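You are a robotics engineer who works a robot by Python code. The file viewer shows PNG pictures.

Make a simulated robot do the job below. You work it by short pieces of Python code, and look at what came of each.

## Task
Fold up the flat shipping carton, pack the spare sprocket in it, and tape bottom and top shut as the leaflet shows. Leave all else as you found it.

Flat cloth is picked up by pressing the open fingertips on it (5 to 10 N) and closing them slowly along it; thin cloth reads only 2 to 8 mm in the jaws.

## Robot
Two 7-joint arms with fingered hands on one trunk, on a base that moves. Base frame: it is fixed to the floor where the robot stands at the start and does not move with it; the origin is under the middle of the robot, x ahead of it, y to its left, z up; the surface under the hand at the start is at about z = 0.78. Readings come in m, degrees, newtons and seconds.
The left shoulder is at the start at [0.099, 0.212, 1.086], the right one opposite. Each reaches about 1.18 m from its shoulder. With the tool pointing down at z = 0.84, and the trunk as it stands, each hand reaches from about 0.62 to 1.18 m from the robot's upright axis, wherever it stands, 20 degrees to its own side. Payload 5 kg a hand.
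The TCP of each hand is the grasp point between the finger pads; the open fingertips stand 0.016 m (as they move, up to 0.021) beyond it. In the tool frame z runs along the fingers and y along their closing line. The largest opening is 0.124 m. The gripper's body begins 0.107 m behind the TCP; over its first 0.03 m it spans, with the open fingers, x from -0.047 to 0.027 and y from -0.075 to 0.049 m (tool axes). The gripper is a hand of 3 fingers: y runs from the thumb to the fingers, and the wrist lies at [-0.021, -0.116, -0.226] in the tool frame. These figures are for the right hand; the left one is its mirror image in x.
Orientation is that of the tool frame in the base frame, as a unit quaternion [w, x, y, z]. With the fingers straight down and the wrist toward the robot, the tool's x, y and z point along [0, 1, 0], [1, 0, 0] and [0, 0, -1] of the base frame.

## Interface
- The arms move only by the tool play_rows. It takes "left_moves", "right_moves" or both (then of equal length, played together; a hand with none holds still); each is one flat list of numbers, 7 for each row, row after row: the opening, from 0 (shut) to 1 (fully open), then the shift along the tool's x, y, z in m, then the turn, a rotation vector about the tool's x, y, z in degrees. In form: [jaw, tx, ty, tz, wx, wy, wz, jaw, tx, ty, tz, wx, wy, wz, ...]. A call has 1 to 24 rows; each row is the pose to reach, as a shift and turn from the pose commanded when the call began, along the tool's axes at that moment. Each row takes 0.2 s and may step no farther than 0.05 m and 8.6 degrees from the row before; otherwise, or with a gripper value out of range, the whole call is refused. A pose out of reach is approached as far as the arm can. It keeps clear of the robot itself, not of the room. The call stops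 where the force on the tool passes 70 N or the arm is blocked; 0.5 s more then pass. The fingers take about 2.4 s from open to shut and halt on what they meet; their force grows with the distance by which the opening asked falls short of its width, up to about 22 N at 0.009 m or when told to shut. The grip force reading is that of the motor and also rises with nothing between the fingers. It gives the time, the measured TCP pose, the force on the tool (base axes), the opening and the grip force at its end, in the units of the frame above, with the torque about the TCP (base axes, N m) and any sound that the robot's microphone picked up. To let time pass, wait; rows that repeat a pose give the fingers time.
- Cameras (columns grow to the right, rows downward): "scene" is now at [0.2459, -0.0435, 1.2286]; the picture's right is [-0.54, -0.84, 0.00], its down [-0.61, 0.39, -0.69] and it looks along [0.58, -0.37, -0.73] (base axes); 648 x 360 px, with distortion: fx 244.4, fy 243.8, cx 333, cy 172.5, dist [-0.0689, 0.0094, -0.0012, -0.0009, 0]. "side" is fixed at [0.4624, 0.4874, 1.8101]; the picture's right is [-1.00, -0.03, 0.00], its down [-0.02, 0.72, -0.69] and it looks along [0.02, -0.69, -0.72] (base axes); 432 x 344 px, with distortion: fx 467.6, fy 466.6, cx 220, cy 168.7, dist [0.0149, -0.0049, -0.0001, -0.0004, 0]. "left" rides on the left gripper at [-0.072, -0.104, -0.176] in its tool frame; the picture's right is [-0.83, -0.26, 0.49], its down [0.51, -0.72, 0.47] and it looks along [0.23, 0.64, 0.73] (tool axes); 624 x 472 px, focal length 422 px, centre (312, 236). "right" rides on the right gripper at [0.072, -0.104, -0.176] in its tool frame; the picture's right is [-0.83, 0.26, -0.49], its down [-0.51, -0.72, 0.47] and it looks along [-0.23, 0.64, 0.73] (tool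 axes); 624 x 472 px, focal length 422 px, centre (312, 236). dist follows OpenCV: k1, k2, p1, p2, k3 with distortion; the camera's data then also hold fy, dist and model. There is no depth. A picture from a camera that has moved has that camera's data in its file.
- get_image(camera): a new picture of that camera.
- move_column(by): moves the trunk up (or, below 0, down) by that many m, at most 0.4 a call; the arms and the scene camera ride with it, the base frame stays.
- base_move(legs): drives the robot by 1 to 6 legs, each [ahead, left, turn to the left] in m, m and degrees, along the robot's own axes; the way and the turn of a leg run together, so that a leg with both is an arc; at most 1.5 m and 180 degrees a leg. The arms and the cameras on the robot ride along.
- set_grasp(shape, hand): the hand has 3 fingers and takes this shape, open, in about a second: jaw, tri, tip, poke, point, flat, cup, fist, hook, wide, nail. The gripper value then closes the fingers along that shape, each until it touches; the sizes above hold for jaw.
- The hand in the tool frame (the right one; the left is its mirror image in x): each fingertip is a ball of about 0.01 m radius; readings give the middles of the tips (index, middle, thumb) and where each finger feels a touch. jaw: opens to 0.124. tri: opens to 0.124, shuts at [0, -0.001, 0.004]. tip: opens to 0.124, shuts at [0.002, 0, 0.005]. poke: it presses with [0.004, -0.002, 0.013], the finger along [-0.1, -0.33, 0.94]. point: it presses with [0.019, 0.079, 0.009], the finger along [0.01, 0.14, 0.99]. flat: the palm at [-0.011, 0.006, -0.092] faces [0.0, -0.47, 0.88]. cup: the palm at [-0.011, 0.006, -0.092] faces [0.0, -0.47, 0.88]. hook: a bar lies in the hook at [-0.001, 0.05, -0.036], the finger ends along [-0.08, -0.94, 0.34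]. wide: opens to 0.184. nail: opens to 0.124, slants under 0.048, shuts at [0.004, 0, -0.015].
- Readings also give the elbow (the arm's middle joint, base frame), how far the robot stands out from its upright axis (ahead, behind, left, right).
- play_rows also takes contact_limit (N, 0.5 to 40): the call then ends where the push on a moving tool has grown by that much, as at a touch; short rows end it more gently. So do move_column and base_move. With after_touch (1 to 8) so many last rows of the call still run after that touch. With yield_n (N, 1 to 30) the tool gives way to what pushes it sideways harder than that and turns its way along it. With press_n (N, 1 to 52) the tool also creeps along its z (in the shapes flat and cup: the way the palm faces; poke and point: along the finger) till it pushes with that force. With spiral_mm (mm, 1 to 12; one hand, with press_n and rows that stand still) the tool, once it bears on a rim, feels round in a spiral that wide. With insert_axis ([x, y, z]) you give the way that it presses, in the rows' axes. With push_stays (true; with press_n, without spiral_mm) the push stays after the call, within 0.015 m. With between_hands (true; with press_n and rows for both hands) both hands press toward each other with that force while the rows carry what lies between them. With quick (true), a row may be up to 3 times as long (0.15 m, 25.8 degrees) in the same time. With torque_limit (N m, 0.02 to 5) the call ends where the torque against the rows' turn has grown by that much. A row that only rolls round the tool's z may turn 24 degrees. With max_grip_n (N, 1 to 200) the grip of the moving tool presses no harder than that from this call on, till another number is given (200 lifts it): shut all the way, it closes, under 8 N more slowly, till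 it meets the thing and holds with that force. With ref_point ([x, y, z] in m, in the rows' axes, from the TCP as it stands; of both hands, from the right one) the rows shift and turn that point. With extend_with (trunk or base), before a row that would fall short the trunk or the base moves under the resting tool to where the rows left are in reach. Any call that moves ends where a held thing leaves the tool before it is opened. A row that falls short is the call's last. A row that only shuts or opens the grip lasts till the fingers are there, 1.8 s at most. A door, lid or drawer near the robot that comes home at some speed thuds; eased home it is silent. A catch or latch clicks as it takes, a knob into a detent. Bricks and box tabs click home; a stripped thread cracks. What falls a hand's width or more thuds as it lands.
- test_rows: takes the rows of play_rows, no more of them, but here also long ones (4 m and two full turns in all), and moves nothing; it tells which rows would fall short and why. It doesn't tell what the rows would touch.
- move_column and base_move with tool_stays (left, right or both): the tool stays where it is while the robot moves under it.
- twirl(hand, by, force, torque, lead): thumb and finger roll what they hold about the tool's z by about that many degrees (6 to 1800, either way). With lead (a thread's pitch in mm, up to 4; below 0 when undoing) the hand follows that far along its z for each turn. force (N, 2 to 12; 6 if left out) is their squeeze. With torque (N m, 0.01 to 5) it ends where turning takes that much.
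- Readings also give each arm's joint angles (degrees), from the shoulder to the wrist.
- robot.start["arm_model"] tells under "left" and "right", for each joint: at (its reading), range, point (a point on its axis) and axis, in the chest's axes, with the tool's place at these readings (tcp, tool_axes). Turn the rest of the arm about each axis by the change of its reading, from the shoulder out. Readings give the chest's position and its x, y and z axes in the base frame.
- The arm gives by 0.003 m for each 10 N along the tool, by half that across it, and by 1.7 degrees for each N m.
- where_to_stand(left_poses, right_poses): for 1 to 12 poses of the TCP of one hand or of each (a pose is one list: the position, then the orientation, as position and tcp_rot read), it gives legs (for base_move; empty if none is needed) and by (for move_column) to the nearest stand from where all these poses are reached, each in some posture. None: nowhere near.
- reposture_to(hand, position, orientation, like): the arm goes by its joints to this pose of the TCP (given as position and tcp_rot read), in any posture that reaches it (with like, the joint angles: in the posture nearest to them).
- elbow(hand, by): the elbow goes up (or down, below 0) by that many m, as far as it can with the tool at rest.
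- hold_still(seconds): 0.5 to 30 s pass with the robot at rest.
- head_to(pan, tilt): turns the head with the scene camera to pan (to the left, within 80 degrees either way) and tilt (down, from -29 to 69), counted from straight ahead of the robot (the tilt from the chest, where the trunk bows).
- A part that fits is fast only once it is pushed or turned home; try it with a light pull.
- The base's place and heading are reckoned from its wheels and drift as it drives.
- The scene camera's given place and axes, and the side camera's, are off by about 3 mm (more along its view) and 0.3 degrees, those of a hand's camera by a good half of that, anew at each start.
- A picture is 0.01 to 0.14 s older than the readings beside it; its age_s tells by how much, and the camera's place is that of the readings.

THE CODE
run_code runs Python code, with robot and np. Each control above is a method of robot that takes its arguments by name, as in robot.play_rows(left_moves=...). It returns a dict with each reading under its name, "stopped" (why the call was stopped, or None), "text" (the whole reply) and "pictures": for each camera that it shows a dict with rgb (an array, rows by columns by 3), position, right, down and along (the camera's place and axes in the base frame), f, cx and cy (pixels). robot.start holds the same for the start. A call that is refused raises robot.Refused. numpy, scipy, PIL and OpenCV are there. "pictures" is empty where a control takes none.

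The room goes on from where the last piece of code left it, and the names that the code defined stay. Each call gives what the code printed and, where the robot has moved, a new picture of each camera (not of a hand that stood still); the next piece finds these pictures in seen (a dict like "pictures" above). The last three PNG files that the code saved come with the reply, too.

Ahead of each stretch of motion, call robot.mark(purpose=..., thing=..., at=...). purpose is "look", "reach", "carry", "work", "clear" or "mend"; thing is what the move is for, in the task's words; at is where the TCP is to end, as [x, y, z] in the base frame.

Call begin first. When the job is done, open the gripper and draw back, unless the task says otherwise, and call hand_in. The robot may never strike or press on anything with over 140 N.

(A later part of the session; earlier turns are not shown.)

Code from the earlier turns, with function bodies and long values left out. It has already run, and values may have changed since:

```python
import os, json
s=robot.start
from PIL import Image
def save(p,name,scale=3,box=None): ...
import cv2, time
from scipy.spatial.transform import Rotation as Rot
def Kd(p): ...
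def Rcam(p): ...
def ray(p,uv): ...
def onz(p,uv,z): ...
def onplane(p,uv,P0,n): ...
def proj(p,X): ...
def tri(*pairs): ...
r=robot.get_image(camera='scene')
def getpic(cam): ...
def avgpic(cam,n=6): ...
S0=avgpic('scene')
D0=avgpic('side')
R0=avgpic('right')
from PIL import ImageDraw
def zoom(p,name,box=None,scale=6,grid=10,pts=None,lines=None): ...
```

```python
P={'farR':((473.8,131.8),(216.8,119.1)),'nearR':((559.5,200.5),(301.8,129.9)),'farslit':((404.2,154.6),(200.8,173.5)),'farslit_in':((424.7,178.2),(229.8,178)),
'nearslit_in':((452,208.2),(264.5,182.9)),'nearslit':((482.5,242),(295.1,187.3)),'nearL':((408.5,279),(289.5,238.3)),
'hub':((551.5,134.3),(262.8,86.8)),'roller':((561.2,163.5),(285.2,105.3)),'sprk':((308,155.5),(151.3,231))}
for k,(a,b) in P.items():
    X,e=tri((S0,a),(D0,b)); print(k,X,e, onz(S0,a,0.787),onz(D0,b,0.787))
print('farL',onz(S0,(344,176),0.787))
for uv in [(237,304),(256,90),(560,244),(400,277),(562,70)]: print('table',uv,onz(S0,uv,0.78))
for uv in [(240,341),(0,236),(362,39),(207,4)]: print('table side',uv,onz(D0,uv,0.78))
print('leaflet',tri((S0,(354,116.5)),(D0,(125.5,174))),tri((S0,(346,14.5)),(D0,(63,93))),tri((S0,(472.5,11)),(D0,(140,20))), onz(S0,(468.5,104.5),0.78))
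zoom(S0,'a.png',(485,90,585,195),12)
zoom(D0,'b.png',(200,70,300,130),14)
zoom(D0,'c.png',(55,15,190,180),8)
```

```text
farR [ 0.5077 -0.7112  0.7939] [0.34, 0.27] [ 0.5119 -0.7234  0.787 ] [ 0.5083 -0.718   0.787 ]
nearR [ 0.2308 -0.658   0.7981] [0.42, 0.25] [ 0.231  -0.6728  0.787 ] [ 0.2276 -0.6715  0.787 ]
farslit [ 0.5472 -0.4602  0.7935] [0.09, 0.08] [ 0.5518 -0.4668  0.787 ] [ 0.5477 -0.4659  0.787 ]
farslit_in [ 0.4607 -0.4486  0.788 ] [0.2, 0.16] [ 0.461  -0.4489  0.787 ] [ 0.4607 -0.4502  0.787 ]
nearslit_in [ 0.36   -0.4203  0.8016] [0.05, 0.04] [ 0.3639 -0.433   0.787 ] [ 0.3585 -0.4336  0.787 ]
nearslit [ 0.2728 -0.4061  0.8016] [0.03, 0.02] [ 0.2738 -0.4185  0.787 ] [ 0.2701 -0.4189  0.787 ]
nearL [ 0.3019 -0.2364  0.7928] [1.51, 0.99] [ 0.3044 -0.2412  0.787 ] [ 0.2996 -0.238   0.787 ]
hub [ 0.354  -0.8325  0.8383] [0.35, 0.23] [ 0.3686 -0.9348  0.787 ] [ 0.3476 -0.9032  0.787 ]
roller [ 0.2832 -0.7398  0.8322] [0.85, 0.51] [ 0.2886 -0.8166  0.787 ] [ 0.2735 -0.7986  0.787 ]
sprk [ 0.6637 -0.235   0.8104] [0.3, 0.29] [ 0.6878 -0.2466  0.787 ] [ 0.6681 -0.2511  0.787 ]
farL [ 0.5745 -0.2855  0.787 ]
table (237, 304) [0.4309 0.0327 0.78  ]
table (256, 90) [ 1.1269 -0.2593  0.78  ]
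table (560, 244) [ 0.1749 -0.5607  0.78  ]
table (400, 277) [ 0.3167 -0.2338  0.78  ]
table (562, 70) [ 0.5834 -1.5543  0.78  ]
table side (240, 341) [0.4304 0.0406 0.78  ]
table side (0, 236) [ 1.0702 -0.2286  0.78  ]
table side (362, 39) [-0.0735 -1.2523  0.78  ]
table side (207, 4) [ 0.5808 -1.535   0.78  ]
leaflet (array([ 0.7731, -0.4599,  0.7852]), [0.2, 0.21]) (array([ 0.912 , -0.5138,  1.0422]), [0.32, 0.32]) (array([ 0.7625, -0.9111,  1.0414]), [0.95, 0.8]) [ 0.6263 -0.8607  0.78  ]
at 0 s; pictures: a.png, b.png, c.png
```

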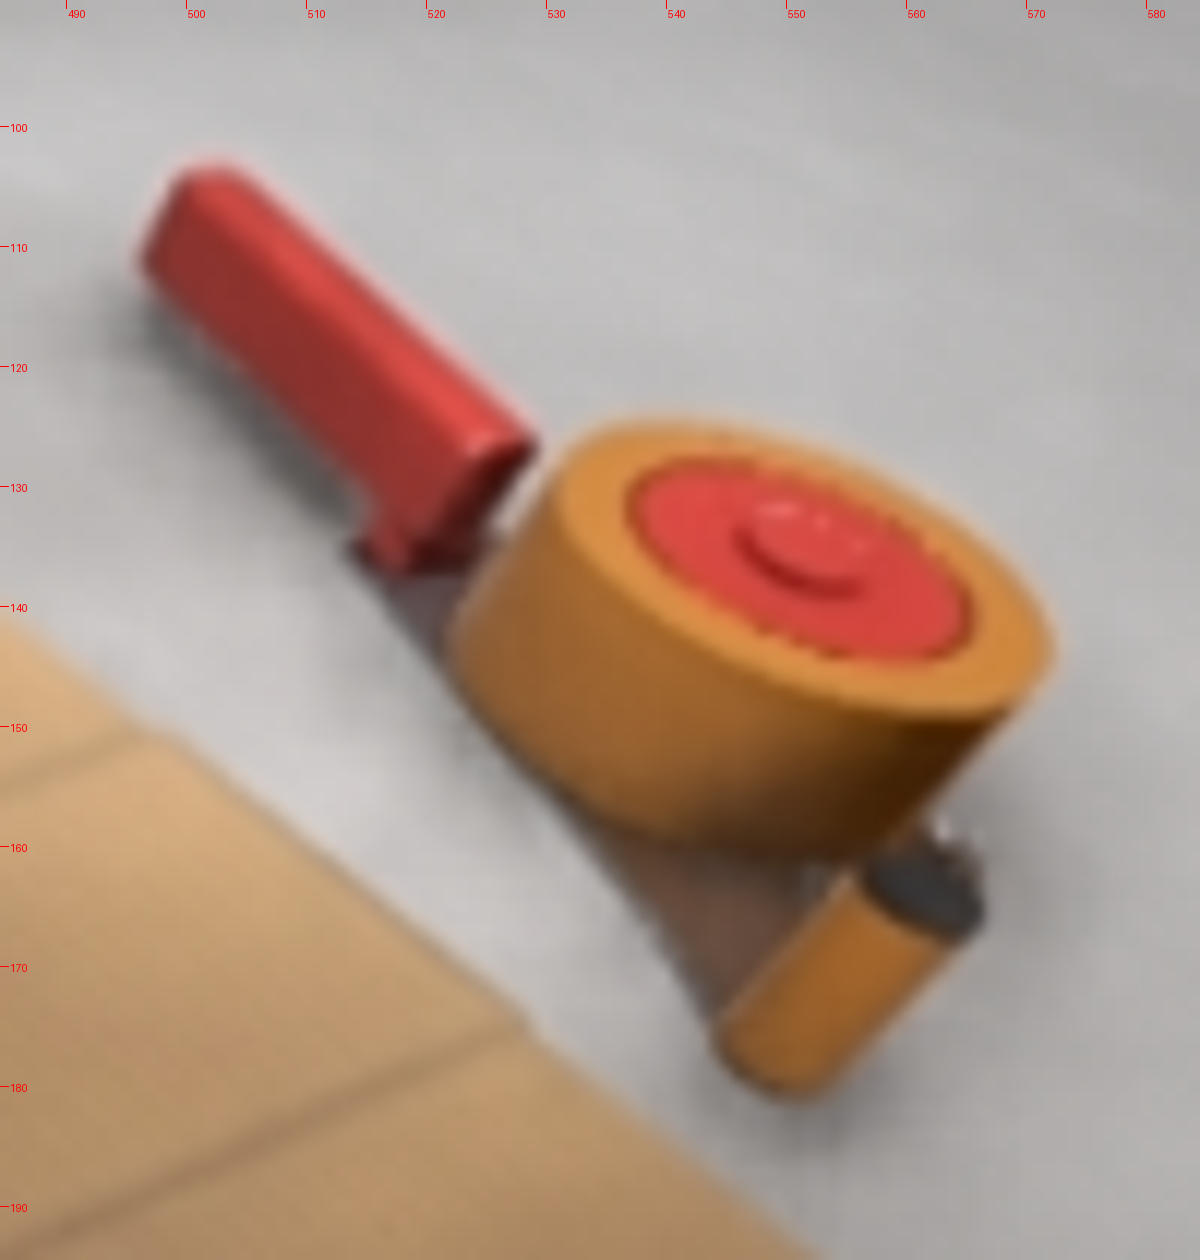

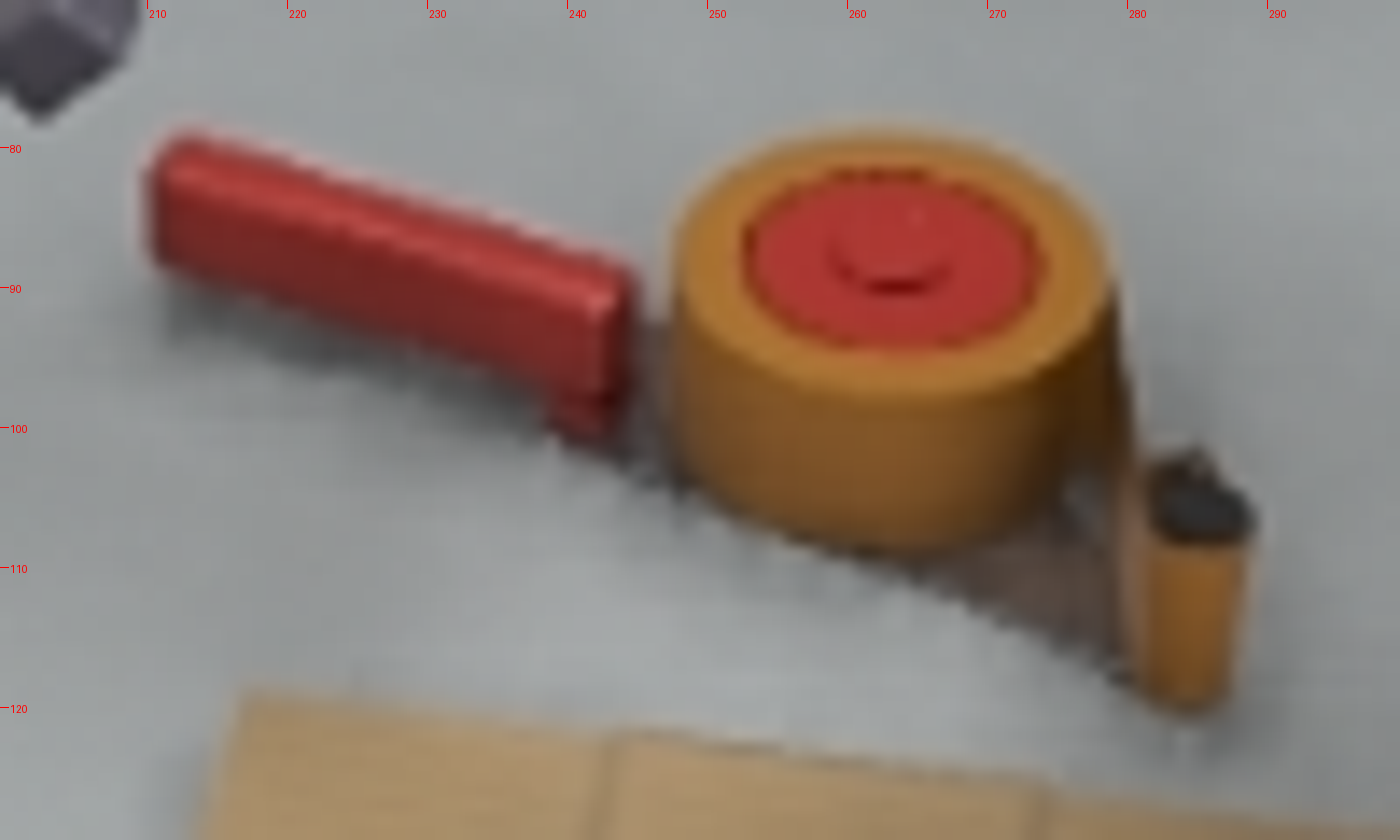

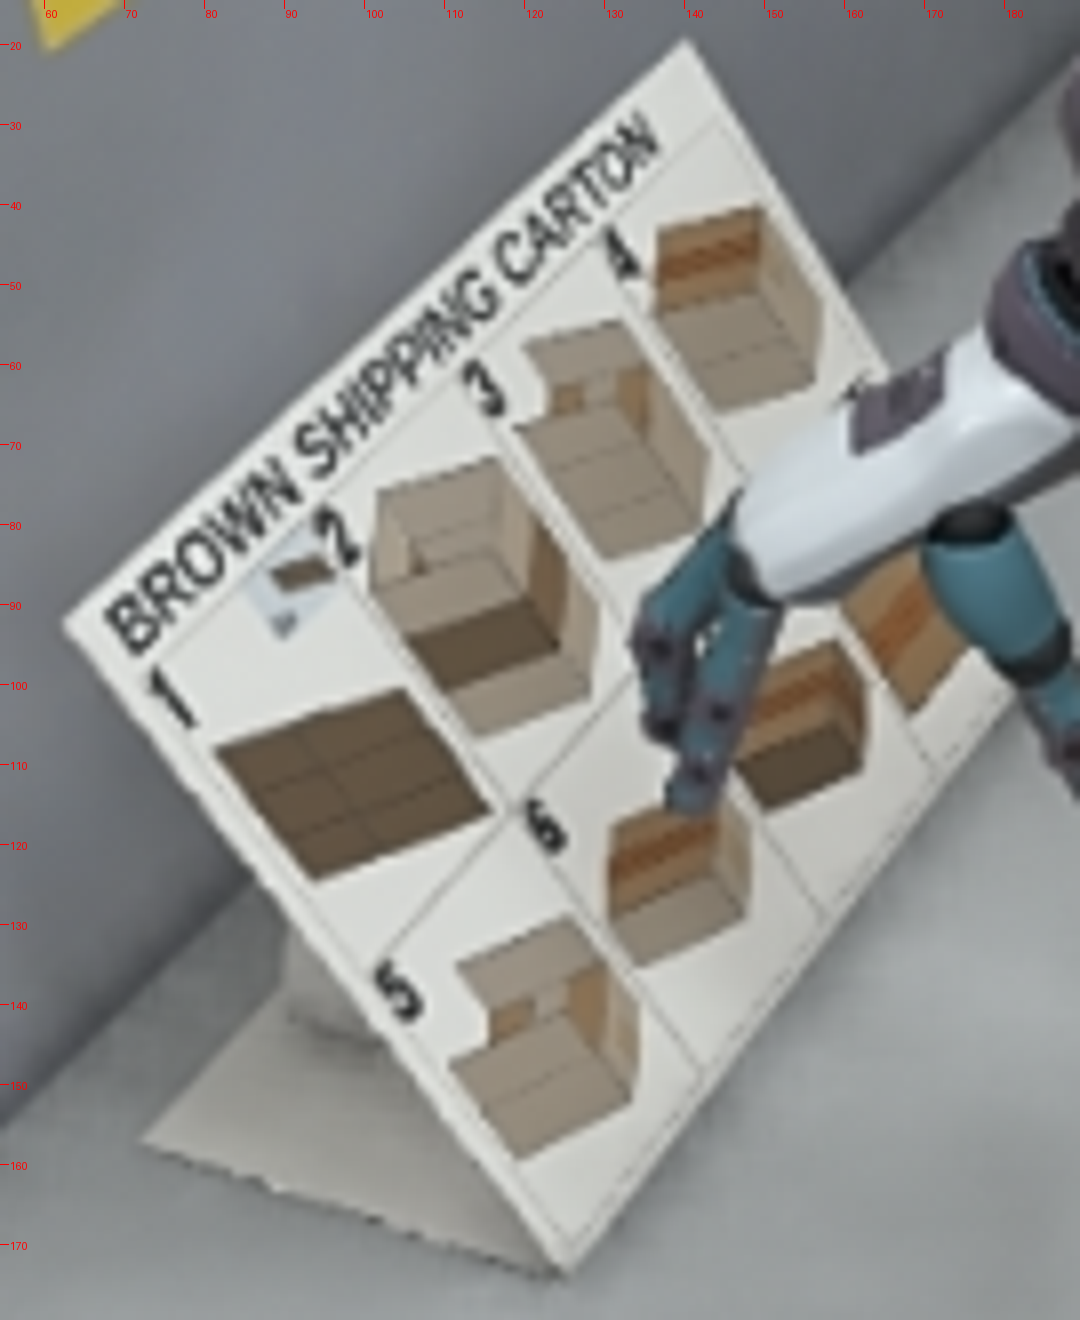

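```python
AM=s['arm_model']
def rotm(a,ang):
    a=np.asarray(a,float); a=a/np.linalg.norm(a); c,s_=np.cos(ang),np.sin(ang)
    K=np.array([[0,-a[2],a[1]],[a[2],0,-a[0]],[-a[1],a[0],0]])
    return np.eye(3)+s_*K+(1-c)*K@K
def rd(a,deg): return rotm(a,np.radians(deg))
def q2R(q): return Rot.from_quat([q[1],q[2],q[3],q[0]]).as_matrix()
def R2q(R):
    q=Rot.from_matrix(R).as_quat(); return [float(q[3]),float(q[0]),float(q[1]),float(q[2])]
def orth(R):
    u,_,vt=np.linalg.svd(R); return u@vt
MOD={h:dict(at=np.array(AM[h]['at']),rng=np.array(AM[h]['range']),pt=np.array(AM[h]['point']),ax=np.array([np.array(a)/np.linalg.norm(a) for a in AM[h]['axis']]),tcp=np.array(AM[h]['tcp']),R=orth(np.array(AM[h]['tool_axes']).T)) for h in ('left','right')}
def fk(h,q,chest):
    m=MOD[h]; R=chest[1].copy(); t=chest[0].copy(); pts=[];axs=[]
    for i in range(7):
        p=R@m['pt'][i]+t; a=R@m['ax'][i]; pts.append(p);axs.append(a)
        Ri=rotm(a,np.radians(q[i]-m['at'][i])); R=Ri@R; t=Ri@(t-p)+p
    return R@m['tcp']+t,R@m['R'],np.array(pts),np.array(axs)
def chest_of(r): return (np.array(r['chest position']),orth(np.array(r['chest axes']).T))
ch0=chest_of(s)
for h in ('left','right'):
    p,R,pts,axs=fk(h,s[h+'_joint angles'],ch0); print(p,s[h+'_position'],R2q(R)); print(pts); print('wrist in tool',R.T@(pts[5]-p),R.T@(pts[6]-p),R.T@axs[6])
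def ik(h,p,R,q0,chest,it=60,bias=0.0,qref=None):
    m=MOD[h]; q=np.array(q0,float); lo,hi=m['rng'][:,0]+2,m['rng'][:,1]-2
    for k in range(it):
        pp,RR,pts,axs=fk(h,q,chest)
        e=np.r_[p-pp,0.3*Rot.from_matrix(R@RR.T).as_rotvec()]
        if np.linalg.norm(e)<2e-4 and (bias==0 or k>15): break
        J=np.vstack([np.cross(axs,pp-pts).T,0.3*axs.T])
        w=np.ones(7)
        for _ in range(3):
            Jw=J*w; Ji=Jw.T@np.linalg.inv(Jw@Jw.T+1e-4*np.eye(6)); dq=np.degrees(Ji@e)
            if bias and k<it-8:
                mid=(lo+hi)/2; g=-((q-mid)/(hi-lo)*2)**5*bias
                dq+= (np.eye(7)-Ji@Jw)@(g*w)
            bad=((q>=hi-1e-6)&(dq>0))|((q<=lo+1e-6)&(dq<0))
            if not (bad&(w>0)).any(): break
            w[bad]=0
        mx=np.abs(dq).max()
        if mx>15: dq*=15/mx
        q=np.clip(q+dq,lo,hi)
    pp,RR,pts,axs=fk(h,q,chest)
    return q,np.linalg.norm(p-pp),np.degrees(np.linalg.norm(Rot.from_matrix(R@RR.T).as_rotvec())),pts
# table frame
T0=np.array([0.431,0.036,0.]); U=np.array([0.931,-0.365,0]);U/=np.linalg.norm(U); Z=np.array([0,0,1.]); V=np.cross(Z,U)
def tb(u,v,z): return T0+u*U+v*V+z*Z
def bt(X): X=np.array(X); return np.array([(X-T0)@U,(X-T0)@V,X[2]])
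def ortho_view(p,z,ur,vr,res=0.0005):
    us=np.arange(ur[1],ur[0],-res); vs=np.arange(vr[1],vr[0],-res)
    UU,VV=np.meshgrid(us,vs,indexing='ij')
    X=T0+UU[...,None]*U+VV[...,None]*V+z*Z
    uv=proj(p,X.reshape(-1,3)).reshape(len(us),len(vs),2).astype(np.float32)
    im=Image.fromarray(cv2.remap(p['rgb'],uv[...,0],uv[...,1],cv2.INTER_CUBIC)); d=ImageDraw.Draw(im)
    for u in np.arange(np.ceil(ur[0]/.05)*.05,ur[1],.05):
        y=(ur[1]-u)/res; d.line([(0,y),(12,y)],fill=(255,0,0)); d.text((14,y-5),'%.2f'%u,fill=(255,0,0))
    for v in np.arange(np.ceil(vr[0]/.05)*.05,vr[1],.05):
        x=(vr[1]-v)/res; d.line([(x,0),(x,12)],fill=(255,0,0)); d.text((x-12,14),'%.2f'%v,fill=(255,0,0))
    return np.array(im)
a=ortho_view(S0,0.831,(0.08,0.48),(-0.95,-0.70));b=ortho_view(D0,0.831,(0.08,0.48),(-0.95,-0.70))
Image.fromarray(np.hstack([a,b])).save('a.png')
print(robot.where_to_stand(left_poses=[[0.45,-0.22,0.80,0,0.707,0.707,0]],right_poses=[[0.36,-0.70,0.80,0,0.707,0.707,0]]))
```

```text
[ 0.6521 -0.0031  0.9045] [0.6518, -0.003, 0.9031] [-0.00027130046339791415, 0.706855486815658, 0.707357933023469, -4.175431550551254e-05]
[[0.0987 0.1283 1.0867]
 [0.0987 0.2121 1.0867]
 [0.2131 0.2748 1.0267]
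 [0.5009 0.3949 0.8996]
 [0.5364 0.2724 0.9703]
 [0.5365 0.0182 1.1301]
 [0.5695 0.0182 1.0862]]
wrist in tool [ 0.0214 -0.1157 -0.2255] [ 0.0214 -0.0826 -0.1816] [-0.     -0.6019 -0.7986]
[ 0.6399 -0.5389  0.9652] [0.6411, -0.5399, 0.9652] [-0.0006952941279972528, 0.707149641149845, 0.7070635293422328, 0.000258962982624376]
[[ 0.0987 -0.1276  1.0867]
 [ 0.0987 -0.2113  1.0867]
 [ 0.0873 -0.3481  1.1285]
 [ 0.0965 -0.6701  1.2269]
 [ 0.2417 -0.6571  1.222 ]
 [ 0.5243 -0.5606  1.1907]
 [ 0.5573 -0.5605  1.1468]]
wrist in tool [-0.0213 -0.1158 -0.2254] [-0.0213 -0.0827 -0.1816] [-0.      0.6019  0.7986]
{'stopped': None, 'text': 'legs: []\nby: 0.0', 'legs': [], 'by': 0.0, 'pictures': {}}
at 0 s; pictures: scene, side, a.png
```

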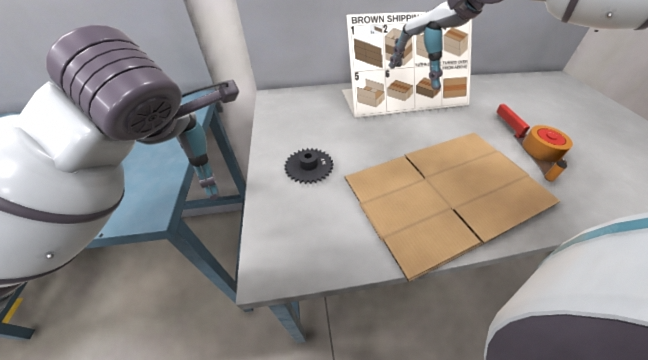

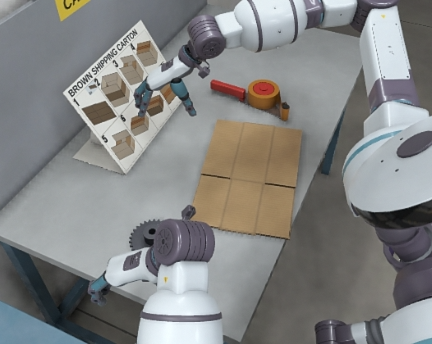

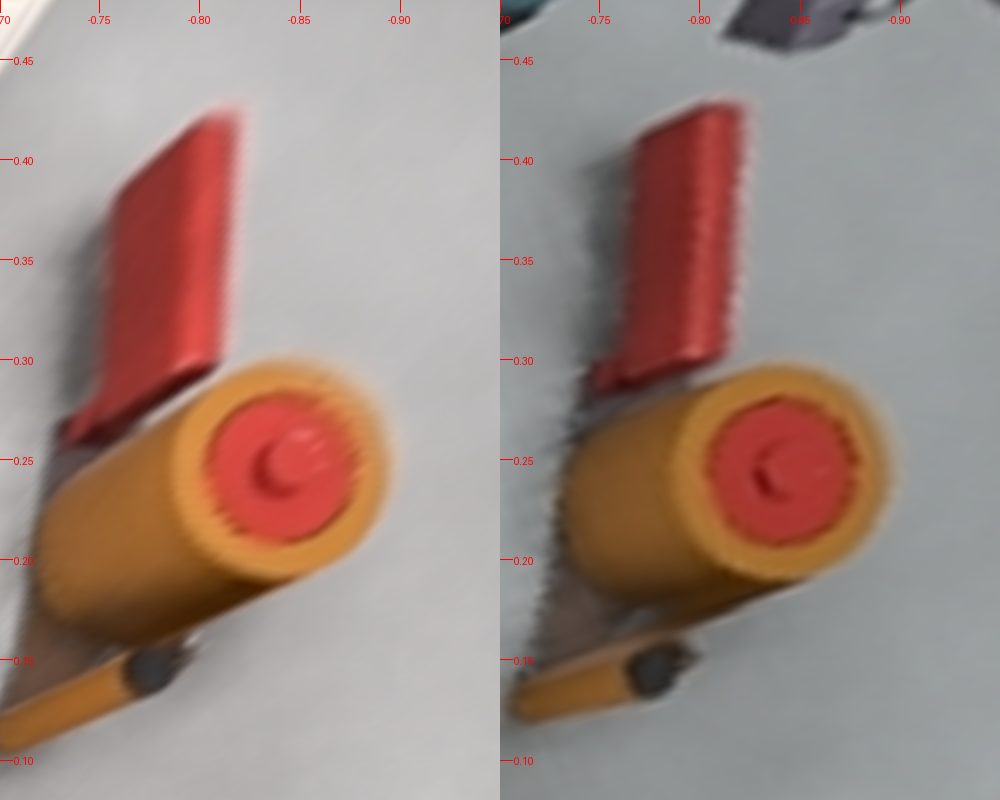

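```python
from scipy.spatial.transform import Slerp
def unit(v): v=np.array(v,float); return v/np.linalg.norm(v)
FT=unit([0,0.88,0.47]); NT=unit([0,-0.47,0.88])
def Rflat(f,n):
    f=unit(f); n=np.array(n,float); n=unit(n-f*(n@f))
    return np.column_stack([np.cross(f,n),f,n])@np.column_stack([np.cross(FT,NT),FT,NT]).T
def Rzy(z,y):
    z=unit(z); y=np.array(y,float); y=unit(y-z*(y@z)); return np.column_stack([np.cross(y,z),y,z])
def at(pt_tool,X,R): return (np.array(X,float)-R@np.array(pt_tool,float),R)
def mir(h,v): return np.array(v,float)*([1,1,1] if h=='right' else [-1,1,1])
TIPF={h:mir(h,[-0.0035,0.131,-0.024]) for h in ('left','right')}
def chest_at(u,v,hd,dz=0):
    Rz=rd(Z,hd); c=tb(u,v,0)+Rz@np.array([0.086,0,1.0985+dz]); return (c,Rz@rd([0,1,0],36.2))
def lerp(a,b,t): 
    return (a[0]*(1-t)+b[0]*t, a[1]@Rot.from_rotvec(Rot.from_matrix(a[1].T@b[1]).as_rotvec()*t).as_matrix())
def dist2(a,b): return np.linalg.norm(a[0]-b[0]),np.degrees(Rot.from_matrix(a[1].T@b[1]).magnitude())
def track(h,poses,q0,chest,bias=3.0,verbose=True):
    q=np.array(q0,float); cur=fk(h,q,chest)[:2]; out=[]
    for P_ in poses:
        d,a=dist2(cur,P_); n=max(1,int(max(d/0.05,a/10))); worst=0
        for i in range(1,n+1):
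            T=lerp(cur,P_,i/n); q,ep,er,pts=ik(h,T[0],T[1],q,chest,it=24,bias=bias); worst=max(worst,ep+er*0.005)
        cur=P_; out.append((q.copy(),worst,pts))
        if verbose: print(h[0],np.round(q),'err %.3f'%worst,'elbow',np.round(bt(pts[3]),2),'wrist',np.round(bt(pts[5]),2))
    return out
cL=unit([0.166,0.986,0]); cA=np.cross(cL,Z)   # carton: left direction, away direction
A0=np.array([0.438,-0.262,0.79]); C0=np.array([0.369,-0.685,0.79]); Lb,Wb,Hb=0.255,0.175,0.103
def keyposes(yaw=55):
    Lp=[];Rp=[]
    Lp.append(at(TIPF['left'],A0+cL*0.01,Rflat(-Z*np.cos(.5)-cL*np.sin(.5),-cL)))
    Rp.append(at(TIPF['right'],C0-cL*0.01,Rflat(-Z,cL)))
    Lp.append(Lp[0]); D=A0-cL*Lb
    Rp.append(at(TIPF['right'],D+Z*0.15+cL*0.04,Rflat(-Z+cL*0.3,cL)))
    c=A0-cL*Lb/2; 
    for pitch,yw,zc in ((0,0,0.868),(30,15,0.96),(60,35,0.96),(90,yaw,0.922)):
        Rb=rd(Z,yw)@rd(cL,pitch)
        Lp.append(at(TIPF['left'],c*[1,1,0]+Z*zc+Rb@(cL*(Lb/2+0.01)+cA*0.03),Rb@Rflat(cA,-cL)))
        Rp.append(at(TIPF['right'],c*[1,1,0]+Z*zc+Rb@(-cL*(Lb/2+0.01)+cA*0.03),Rb@Rflat(cA,cL)))
    return Lp,Rp
print(bt(A0),bt(C0))
for st in ((-0.62,-0.42,-24,0),(-0.62,-0.42,-24,0.18)):
    ch=chest_at(*st); Lp,Rp=keyposes(); print(st)
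    track('left',Lp,s['left_joint angles'],ch); track('right',Rp,s['right_joint angles'],ch)
```

```text
[ 0.1153 -0.2749  0.79  ] [ 0.2054 -0.6939  0.79  ]
(-0.62, -0.42, -24, 0)
l [ 92.  66. -54. 111. 113. -56. 136.] err 0.000 elbow [-0.29  0.2   0.98] wrist [ 0.05 -0.07  1.03]
l [ 92.  66. -55. 111. 113. -56. 136.] err 0.000 elbow [-0.29  0.2   0.98] wrist [ 0.05 -0.07  1.03]
l [ 33.  24. -19. 136. -16. -40. 124.] err 0.000 elbow [-0.49 -0.03  0.64] wrist [-0.18 -0.26  0.85]
l [  61.   -2.  -19.  142.  -15. -107.  114.] err 0.020 elbow [-0.28 -0.25  0.67] wrist [-0.16 -0.34  1.09]
l [  64.  -21.  -14.  135.  -33. -113.  122.] err 0.095 elbow [-0.28 -0.4   0.71] wrist [-0.12 -0.38  1.12]
l [  62.  -21.   -7.  131.  -17. -113.  158.] err 0.165 elbow [-0.29 -0.4   0.7 ] wrist [-0.08 -0.36  1.09]
r [-35. 136.  62.  82. 131. -71. 102.] err 0.000 elbow [-0.19 -0.96  1.19] wrist [ 0.2  -0.77  1.1 ]
r [-37. 141.  81.  88. 139. -70. 118.] err 0.000 elbow [-0.16 -0.93  1.2 ] wrist [ 0.17 -0.63  1.22]
r [-64. 120.  82. 128.  -4. -28. 170.] err 0.108 elbow [-0.28 -1.04  1.03] wrist [-0.08 -0.66  0.95]
r [-11. 136.  35. 118.  72.   6. 138.] err 0.034 elbow [-0.26 -0.97  1.31] wrist [ 0.01 -0.69  1.09]
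r [ -8. 145.  26. 110.  40.  24. 170.] err 0.196 elbow [-0.24 -0.91  1.35] wrist [ 0.06 -0.71  1.09]
r [-14. 145.  27. 103.  20.  31. 170.] err 0.418 elbow [-0.21 -0.91  1.32] wrist [ 0.09 -0.72  1.06]
(-0.62, -0.42, -24, 0.18)
l [ 74.  60. -51. 104. 107. -50. 123.] err 0.000 elbow [-0.31  0.18  1.07] wrist [ 0.05 -0.07  1.03]
l [ 73.  60. -50. 104. 107. -50. 123.] err 0.000 elbow [-0.31  0.18  1.07] wrist [ 0.05 -0.07  1.03]
l [ 21.   9. -11. 118. -14. -12. 110.] err 0.000 elbow [-0.6  -0.14  0.8 ] wrist [-0.18 -0.26  0.85]
l [ 34.  -4. -16. 138. -18. -74. 112.] err 0.000 elbow [-0.49 -0.26  0.79] wrist [-0.17 -0.34  1.09]
l [  51.  -16.  -14.  133.  -26. -111.  128.] err 0.000 elbow [-0.37 -0.36  0.83] wrist [-0.11 -0.38  1.2 ]
l [  52.  -21.   -4.  127.  -15. -113.  155.] err 0.051 elbow [-0.36 -0.39  0.85] wrist [-0.06 -0.34  1.17]
r [-48. 139.  59.  78. 128. -59.  96.] err 0.000 elbow [-0.16 -0.94  1.29] wrist [ 0.2  -0.77  1.1 ]
r [-47. 141.  74.  90. 135. -58. 110.] err 0.000 elbow [-0.15 -0.93  1.31] wrist [ 0.17 -0.63  1.22]
r [-64. 126.  69. 119.  -8. -26. 170.] err 0.195 elbow [-0.24 -1.02  1.2 ] wrist [-0.06 -0.65  1.02]
r [-50. 127.  61. 114.  34.  -4. 153.] err 0.118 elbow [-0.23 -1.02  1.27] wrist [ 0.01 -0.69  1.09]
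r [-25. 145.  30. 104.  32.  20. 170.] err 0.150 elbow [-0.17 -0.91  1.43] wrist [ 0.08 -0.7   1.13]
r [-29. 145.  31. 101.  16.  23. 170.] err 0.382 elbow [-0.16 -0.91  1.41] wrist [ 0.09 -0.71  1.11]
at 0 s; pictures: none, as the robot has not moved
```

```python
ST={'r':s}
def rep(r,hands=('left','right'),full=False):
    ST['r']=r
    if r.get('stopped'): print('STOPPED:',r['stopped'])
    for h in hands:
        print(h[0],'t=%.1f'%r['time'],'uvz',bt(r[h+'_position']),'F',r[h+'_wrist_force'],'M',r[h+'_moment'],'w',r[h+'_width'],'g',r[h+'_gripper_force'],'q',np.round(r[h+'_joint angles']).astype(int))
    known=set(s.keys())
    for k,v in r.items():
        if k not in known: print('  ',k,v)
    if full: print(r['text'])
def pose(h,r=None):
    r=r or ST['r']; return (np.array(r[h+'_position']),q2R(r[h+'_tcp_rot']))
robot.mark(purpose='reach',thing='flat shipping carton',at=[0.30,-0.45,1.10])
r=robot.move_column(by=0.18); rep(r); print(r['chest position'],r['chest axes'])
r=robot.base_move(legs=[[-0.28,-0.345,-12]]); rep(r)
r=robot.head_to(pan=0,tilt=42); rep(r,full=True)
```

```text
l t=2.9 uvz [0.2218 0.0435 1.0842] F [0.7, -0.9, 0.3] M [0.01, 0.02, 0.01] w 0.1236 g 0.1 q [  85   23  -50  122   36 -115   63]
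r t=2.9 uvz [ 0.4056 -0.4597  1.145 ] F [-0.2, 0.2, 0.3] M [0.05, 0.01, -0.02] w 0.1235 g 0.0 q [ 28  98   5 110  86 -59  24]
[0.0501, -0.0007, 1.2693] [[0.9036, 0.0001, -0.4283], [0.0, 1.0, 0.0002], [0.4283, -0.0002, 0.9036]]
l t=6.6 uvz [ 0.077  -0.4884  1.0828] F [-0.6, 0.1, -0.1] M [-0.01, 0.04, 0.02] w 0.1236 g 0.0 q [  85   23  -50  122   36 -115   63]
r t=6.6 uvz [ 0.1554 -1.0206  1.1446] F [0.8, 0.6, -0.2] M [-0.03, 0.01, 0.03] w 0.1235 g 0.1 q [ 27  99   5 110  86 -59  24]
l t=8.0 uvz [ 0.0767 -0.4905  1.0836] F [0.9, -0.2, -0.1] M [0.0, 0.0, -0.01] w 0.1236 g 0.0 q [  85   23  -50  122   36 -115   63]
r t=8.0 uvz [ 0.1536 -1.0206  1.1446] F [0.7, 0.1, -0.2] M [0.02, -0.02, 0.0] w 0.1235 g 0.1 q [ 27  99   5 110  86 -59  24]
time: 8.0
left_position: [0.3234, -0.4487, 1.0836]
left_tcp_rot: [0.0, 0.776, 0.631, -0.001]
left_wrist_force: [0.9, -0.2, -0.1]
left_moment: [0.0, 0.0, -0.01]
left_width: 0.1236
left_gripper_force: 0.0
left_shape: jaw
left_fingertips: [[-0.009, 0.0717, 0.0039], [0.0161, 0.072, 0.0043], [-0.0006, -0.0723, 0.0011]]
left_joint angles: [85.4, 23.1, -49.9, 121.9, 36.2, -115.2, 62.9]
left_elbow: [0.222, -0.0415, 1.0553]
right_position: [0.2015, -0.9703, 1.1446]
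right_tcp_rot: [0.0, 0.777, 0.63, -0.001]
right_wrist_force: [0.7, 0.1, -0.2]
right_moment: [0.02, -0.02, 0.0]
right_width: 0.1235
right_gripper_force: 0.1
right_shape: jaw
right_fingertips: [[0.0088, 0.0718, 0.0043], [-0.0171, 0.0726, 0.0044], [0.0001, -0.0723, 0.0022]]
right_joint angles: [27.1, 98.7, 5.2, 110.1, 86.1, -59.1, 24.3]
right_elbow: [-0.3586, -1.0006, 1.3348]
trunk travel left (down, up): [-0.453, 0.11]
robot x, y, heading: [-0.3161, -0.3075, -11.8]
stands out: [0.748, 0.26, 0.463, 0.766]
chest position: [-0.2675, -0.321, 1.2684]
chest axes: [[0.8846, -0.1857, -0.4278], [0.2055, 0.9787, 0.0], [0.4187, -0.0879, 0.9039]]
head pan, tilt: [0.0, 42.1]
at 8 s; pictures: scene, right, left, side
```

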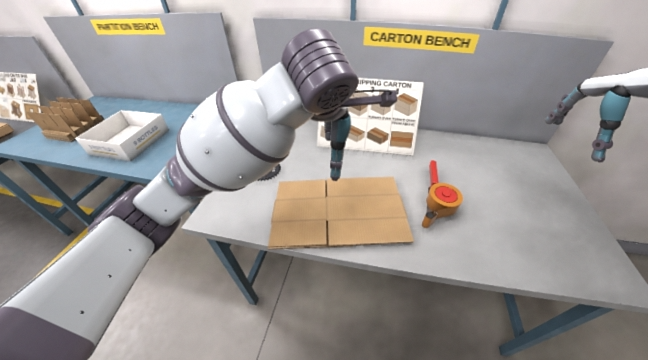

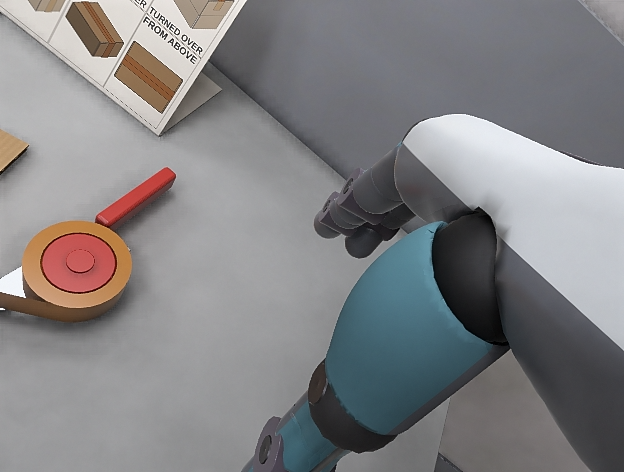

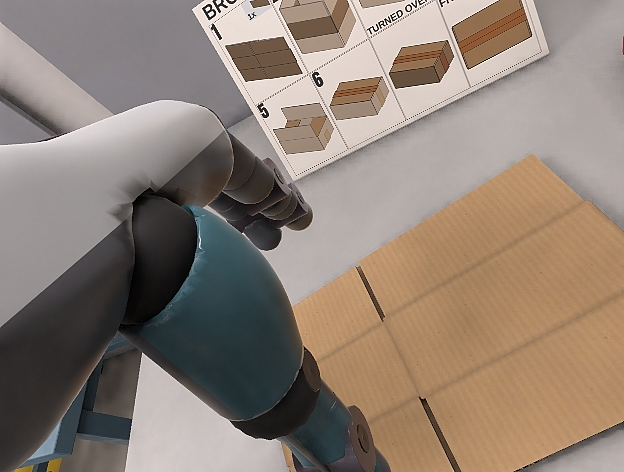

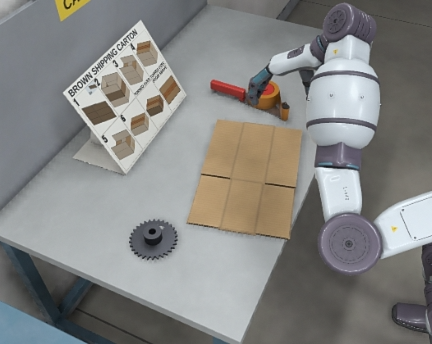

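```python
S1=avgpic('scene',4);D1=avgpic('side',4);R1=avgpic('right',4);L1=avgpic('left',4)
def rect(p,O,ex,ey,W_,H_,res):
    xs=np.arange(0,W_,res); ys=np.arange(0,H_,res); XX,YY=np.meshgrid(xs,ys)
    X=O+XX[...,None]*ex+YY[...,None]*ey
    uv=proj(p,X.reshape(-1,3)).reshape(len(ys),len(xs),2).astype(np.float32)
    return cv2.remap(p['rgb'],uv[...,0],uv[...,1],cv2.INTER_CUBIC)
TL=np.array([0.912,-0.5138,1.0422]);BL=np.array([0.7731,-0.4599,0.7852]);TR=np.array([0.7625,-0.9111,1.0414])
ex=unit(TR-TL);ey=unit(BL-TL)
a=rect(L1,TL-ex*.02-ey*.02,ex,ey,0.47,0.34,0.00033)
Image.fromarray(a).save('a.png')
a=rect(R1,TL+ex*.18+ey*.06,ex,ey,0.29,0.26,0.00033)
Image.fromarray(a).save('b.png')
zoom(S1,'c.png',(250,140,480,265),7)
```

```text
at 8 s; pictures: a.png, b.png, c.png
```

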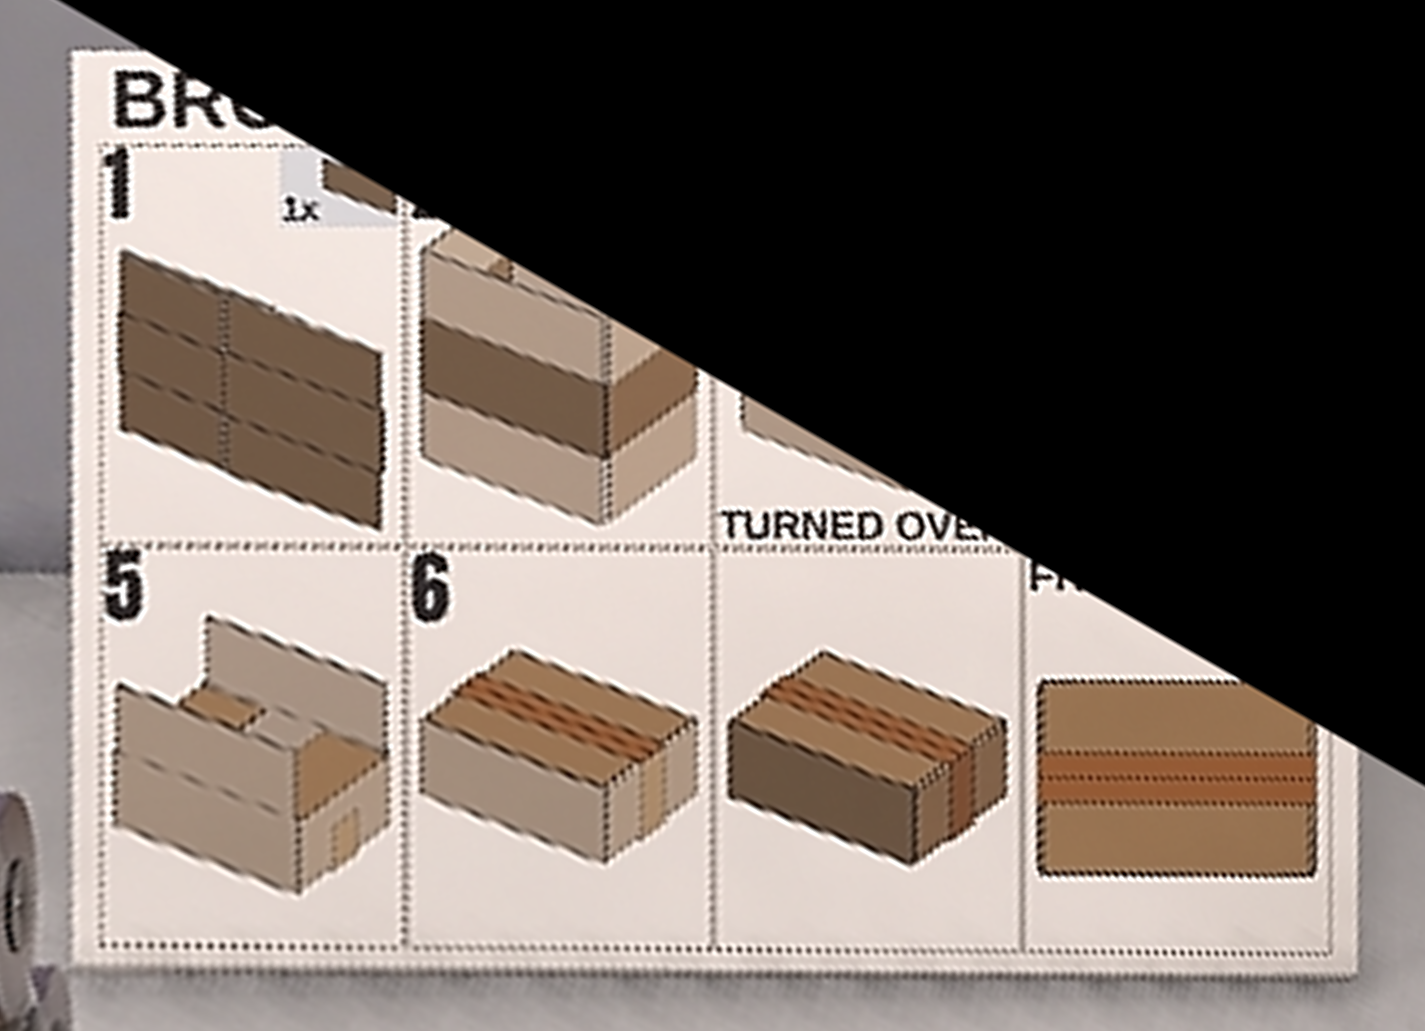

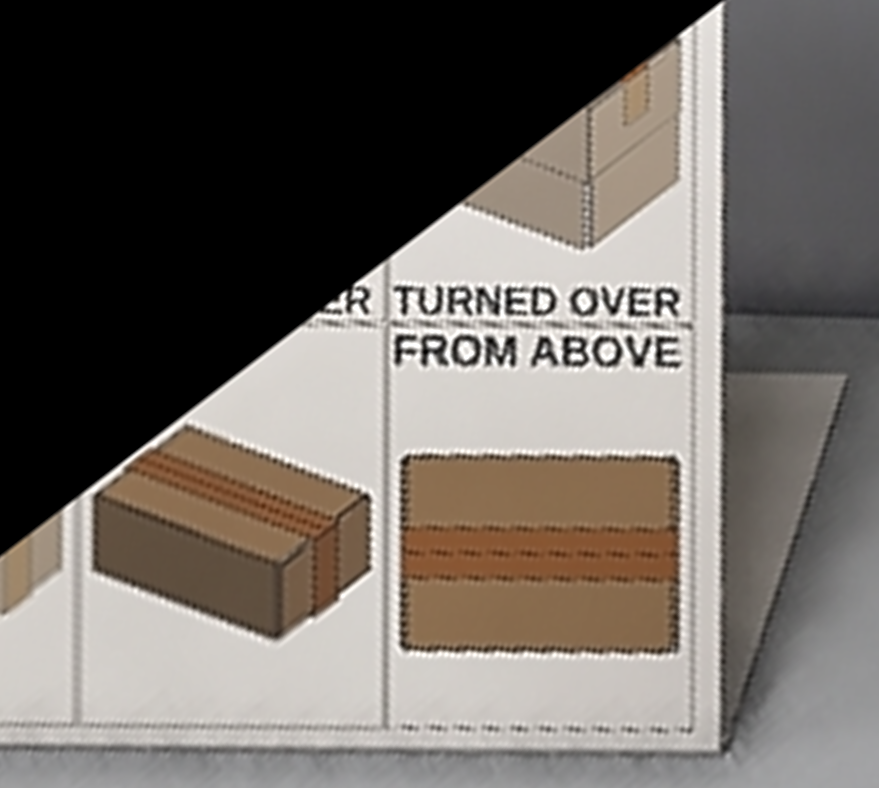

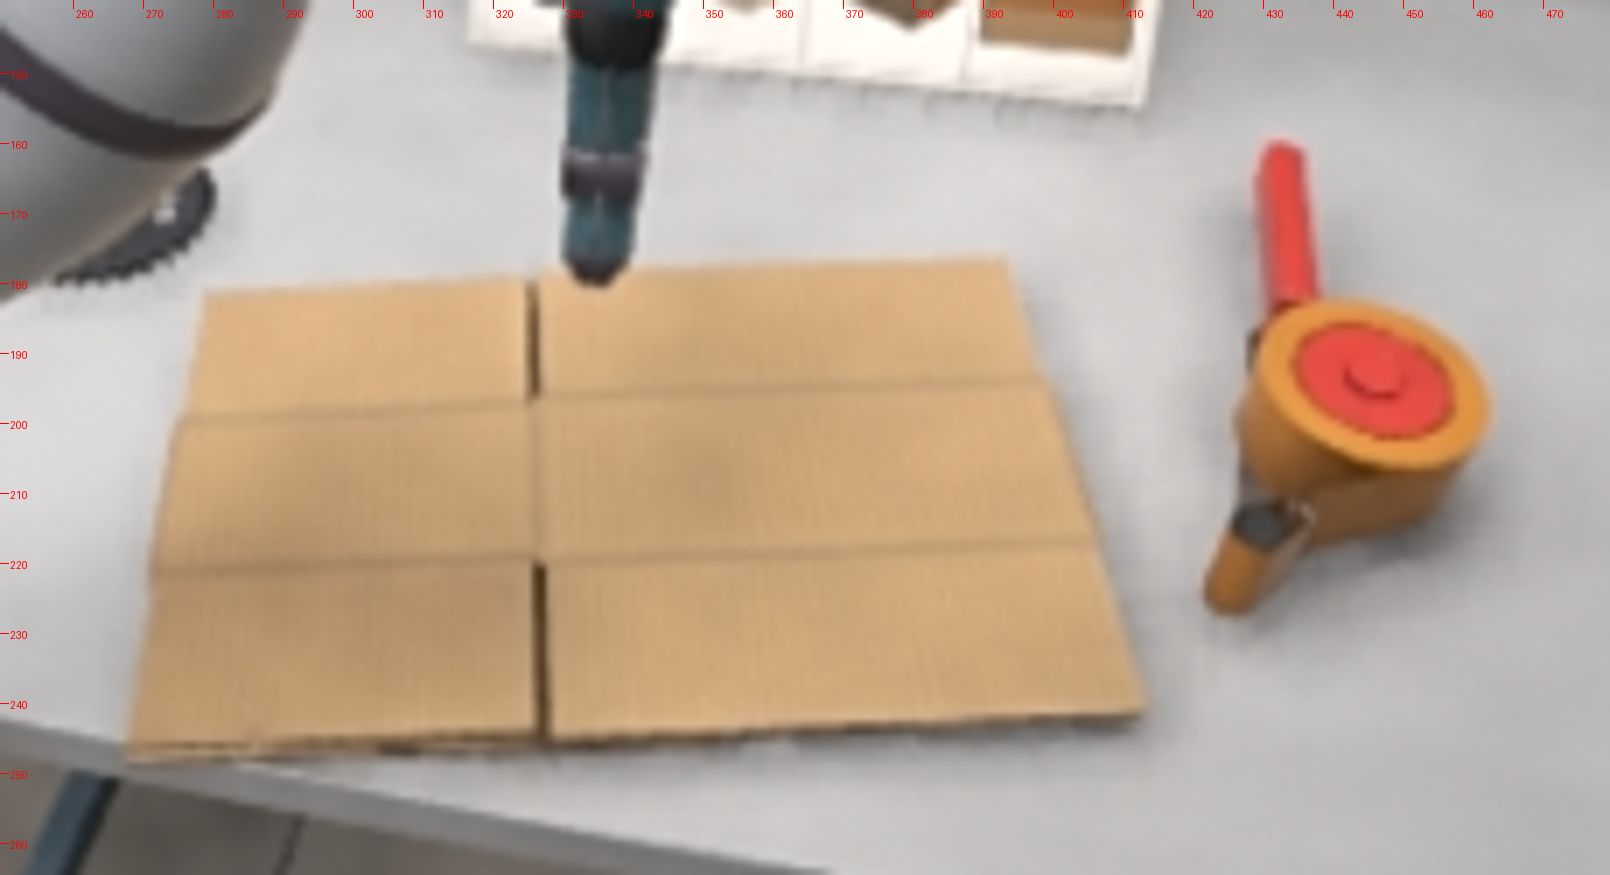

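```python
zoom(L1,'a.png',(330,130,624,430),4,20)
P={'farR':((393.1,176.4),(531.5,154),(216.8,119.1)),'farslit':((325.4,179.5),(358,266),(200.8,173.5)),'farslit_in':((325.9,196.6),(383,319.5),(229.8,178)),'nearslit_in':((326.6,219.8),(422,398),(264.5,182.9))}
for k,(a,b,c) in P.items():
    print(k,tri((S1,a),(L1,b)),tri((S1,a),(L1,b),(D1,c)),tri((D1,c),(L1,b)))
for k,uv,z in (('Lfar',(274.9,199.2),.787),('Lnear',(270.9,222.1),.787),('Rfar',(398.9,193.9),.796),('Rnear',(406.5,216.9),.796),('farL',(278.8,181.4),.787),('nearL',(267.8,246.4),.787),('nearR',(412.9,241.1),.796),('farR',(393.1,176.4),.796),('slitF',(325.9,196.6),.796),('slitN',(326.6,219.8),.796)):
    print(k,onz(S1,uv,z))
print(onz(D1,(219.3,227.5),.787),onz(D1,(254.3,234),.787),onz(D1,(243.5,121.8),.796),onz(D1,(274,125.6),.796))
print('hub',tri((S1,(446,192.6)),(R1,(80,261))),tri((S1,(446,192.6)),(R1,(80,261)),(D0,(262.8,86.8))))
print(S1['position'])
zoom(R1,'b.png',(0,140,200,340),5,20)
```

```text
farR (array([ 0.4955, -0.7106,  0.8038]), [0.23, 0.81]) (array([ 0.5081, -0.7185,  0.7877]), [0.6, 2.03, 0.26]) (array([ 0.5082, -0.7211,  0.7841]), [0.1, 0.28])
farslit (array([ 0.5386, -0.462 ,  0.7952]), [0.37, 1.03]) (array([ 0.5459, -0.4628,  0.7882]), [0.28, 2.12, 0.73]) (array([ 0.5458, -0.4635,  0.7872]), [0.82, 1.79])
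farslit_in (array([ 0.4523, -0.4473,  0.7979]), [0.2, 0.57]) (array([ 0.4593, -0.4476,  0.7892]), [0.34, 2.17, 0.5]) (array([ 0.459 , -0.4476,  0.7881]), [0.67, 1.66])
nearslit_in (array([ 0.3536, -0.4313,  0.7995]), [0.31, 0.96]) (array([ 0.3582, -0.4309,  0.791 ]), [0.64, 2.41, 0.34]) (array([ 0.3576, -0.4311,  0.7889]), [0.43, 1.28])
Lfar [ 0.4866 -0.2727  0.787 ]
Lnear [ 0.3902 -0.2566  0.787 ]
Rfar [ 0.414  -0.6996  0.796 ]
Rnear [ 0.3143 -0.6836  0.796 ]
farL [ 0.5739 -0.29    0.787 ]
nearL [ 0.3031 -0.2453  0.787 ]
nearR [ 0.2268 -0.665   0.796 ]
farR [ 0.5031 -0.7141  0.796 ]
slitF [ 0.4546 -0.4471  0.796 ]
slitN [ 0.3569 -0.431   0.796 ]
[ 0.4863 -0.2679  0.787 ] [ 0.3924 -0.2492  0.787 ] [ 0.419  -0.6962  0.796 ] [ 0.319 -0.68   0.796]
hub (array([ 0.343 , -0.8296,  0.8426]), [1.11, 3.21]) (array([ 0.3488, -0.8319,  0.8376]), [0.63, 6.35, 1.42])
[-0.1077 -0.3542  1.4223]
at 8 s; pictures: a.png, b.png
```

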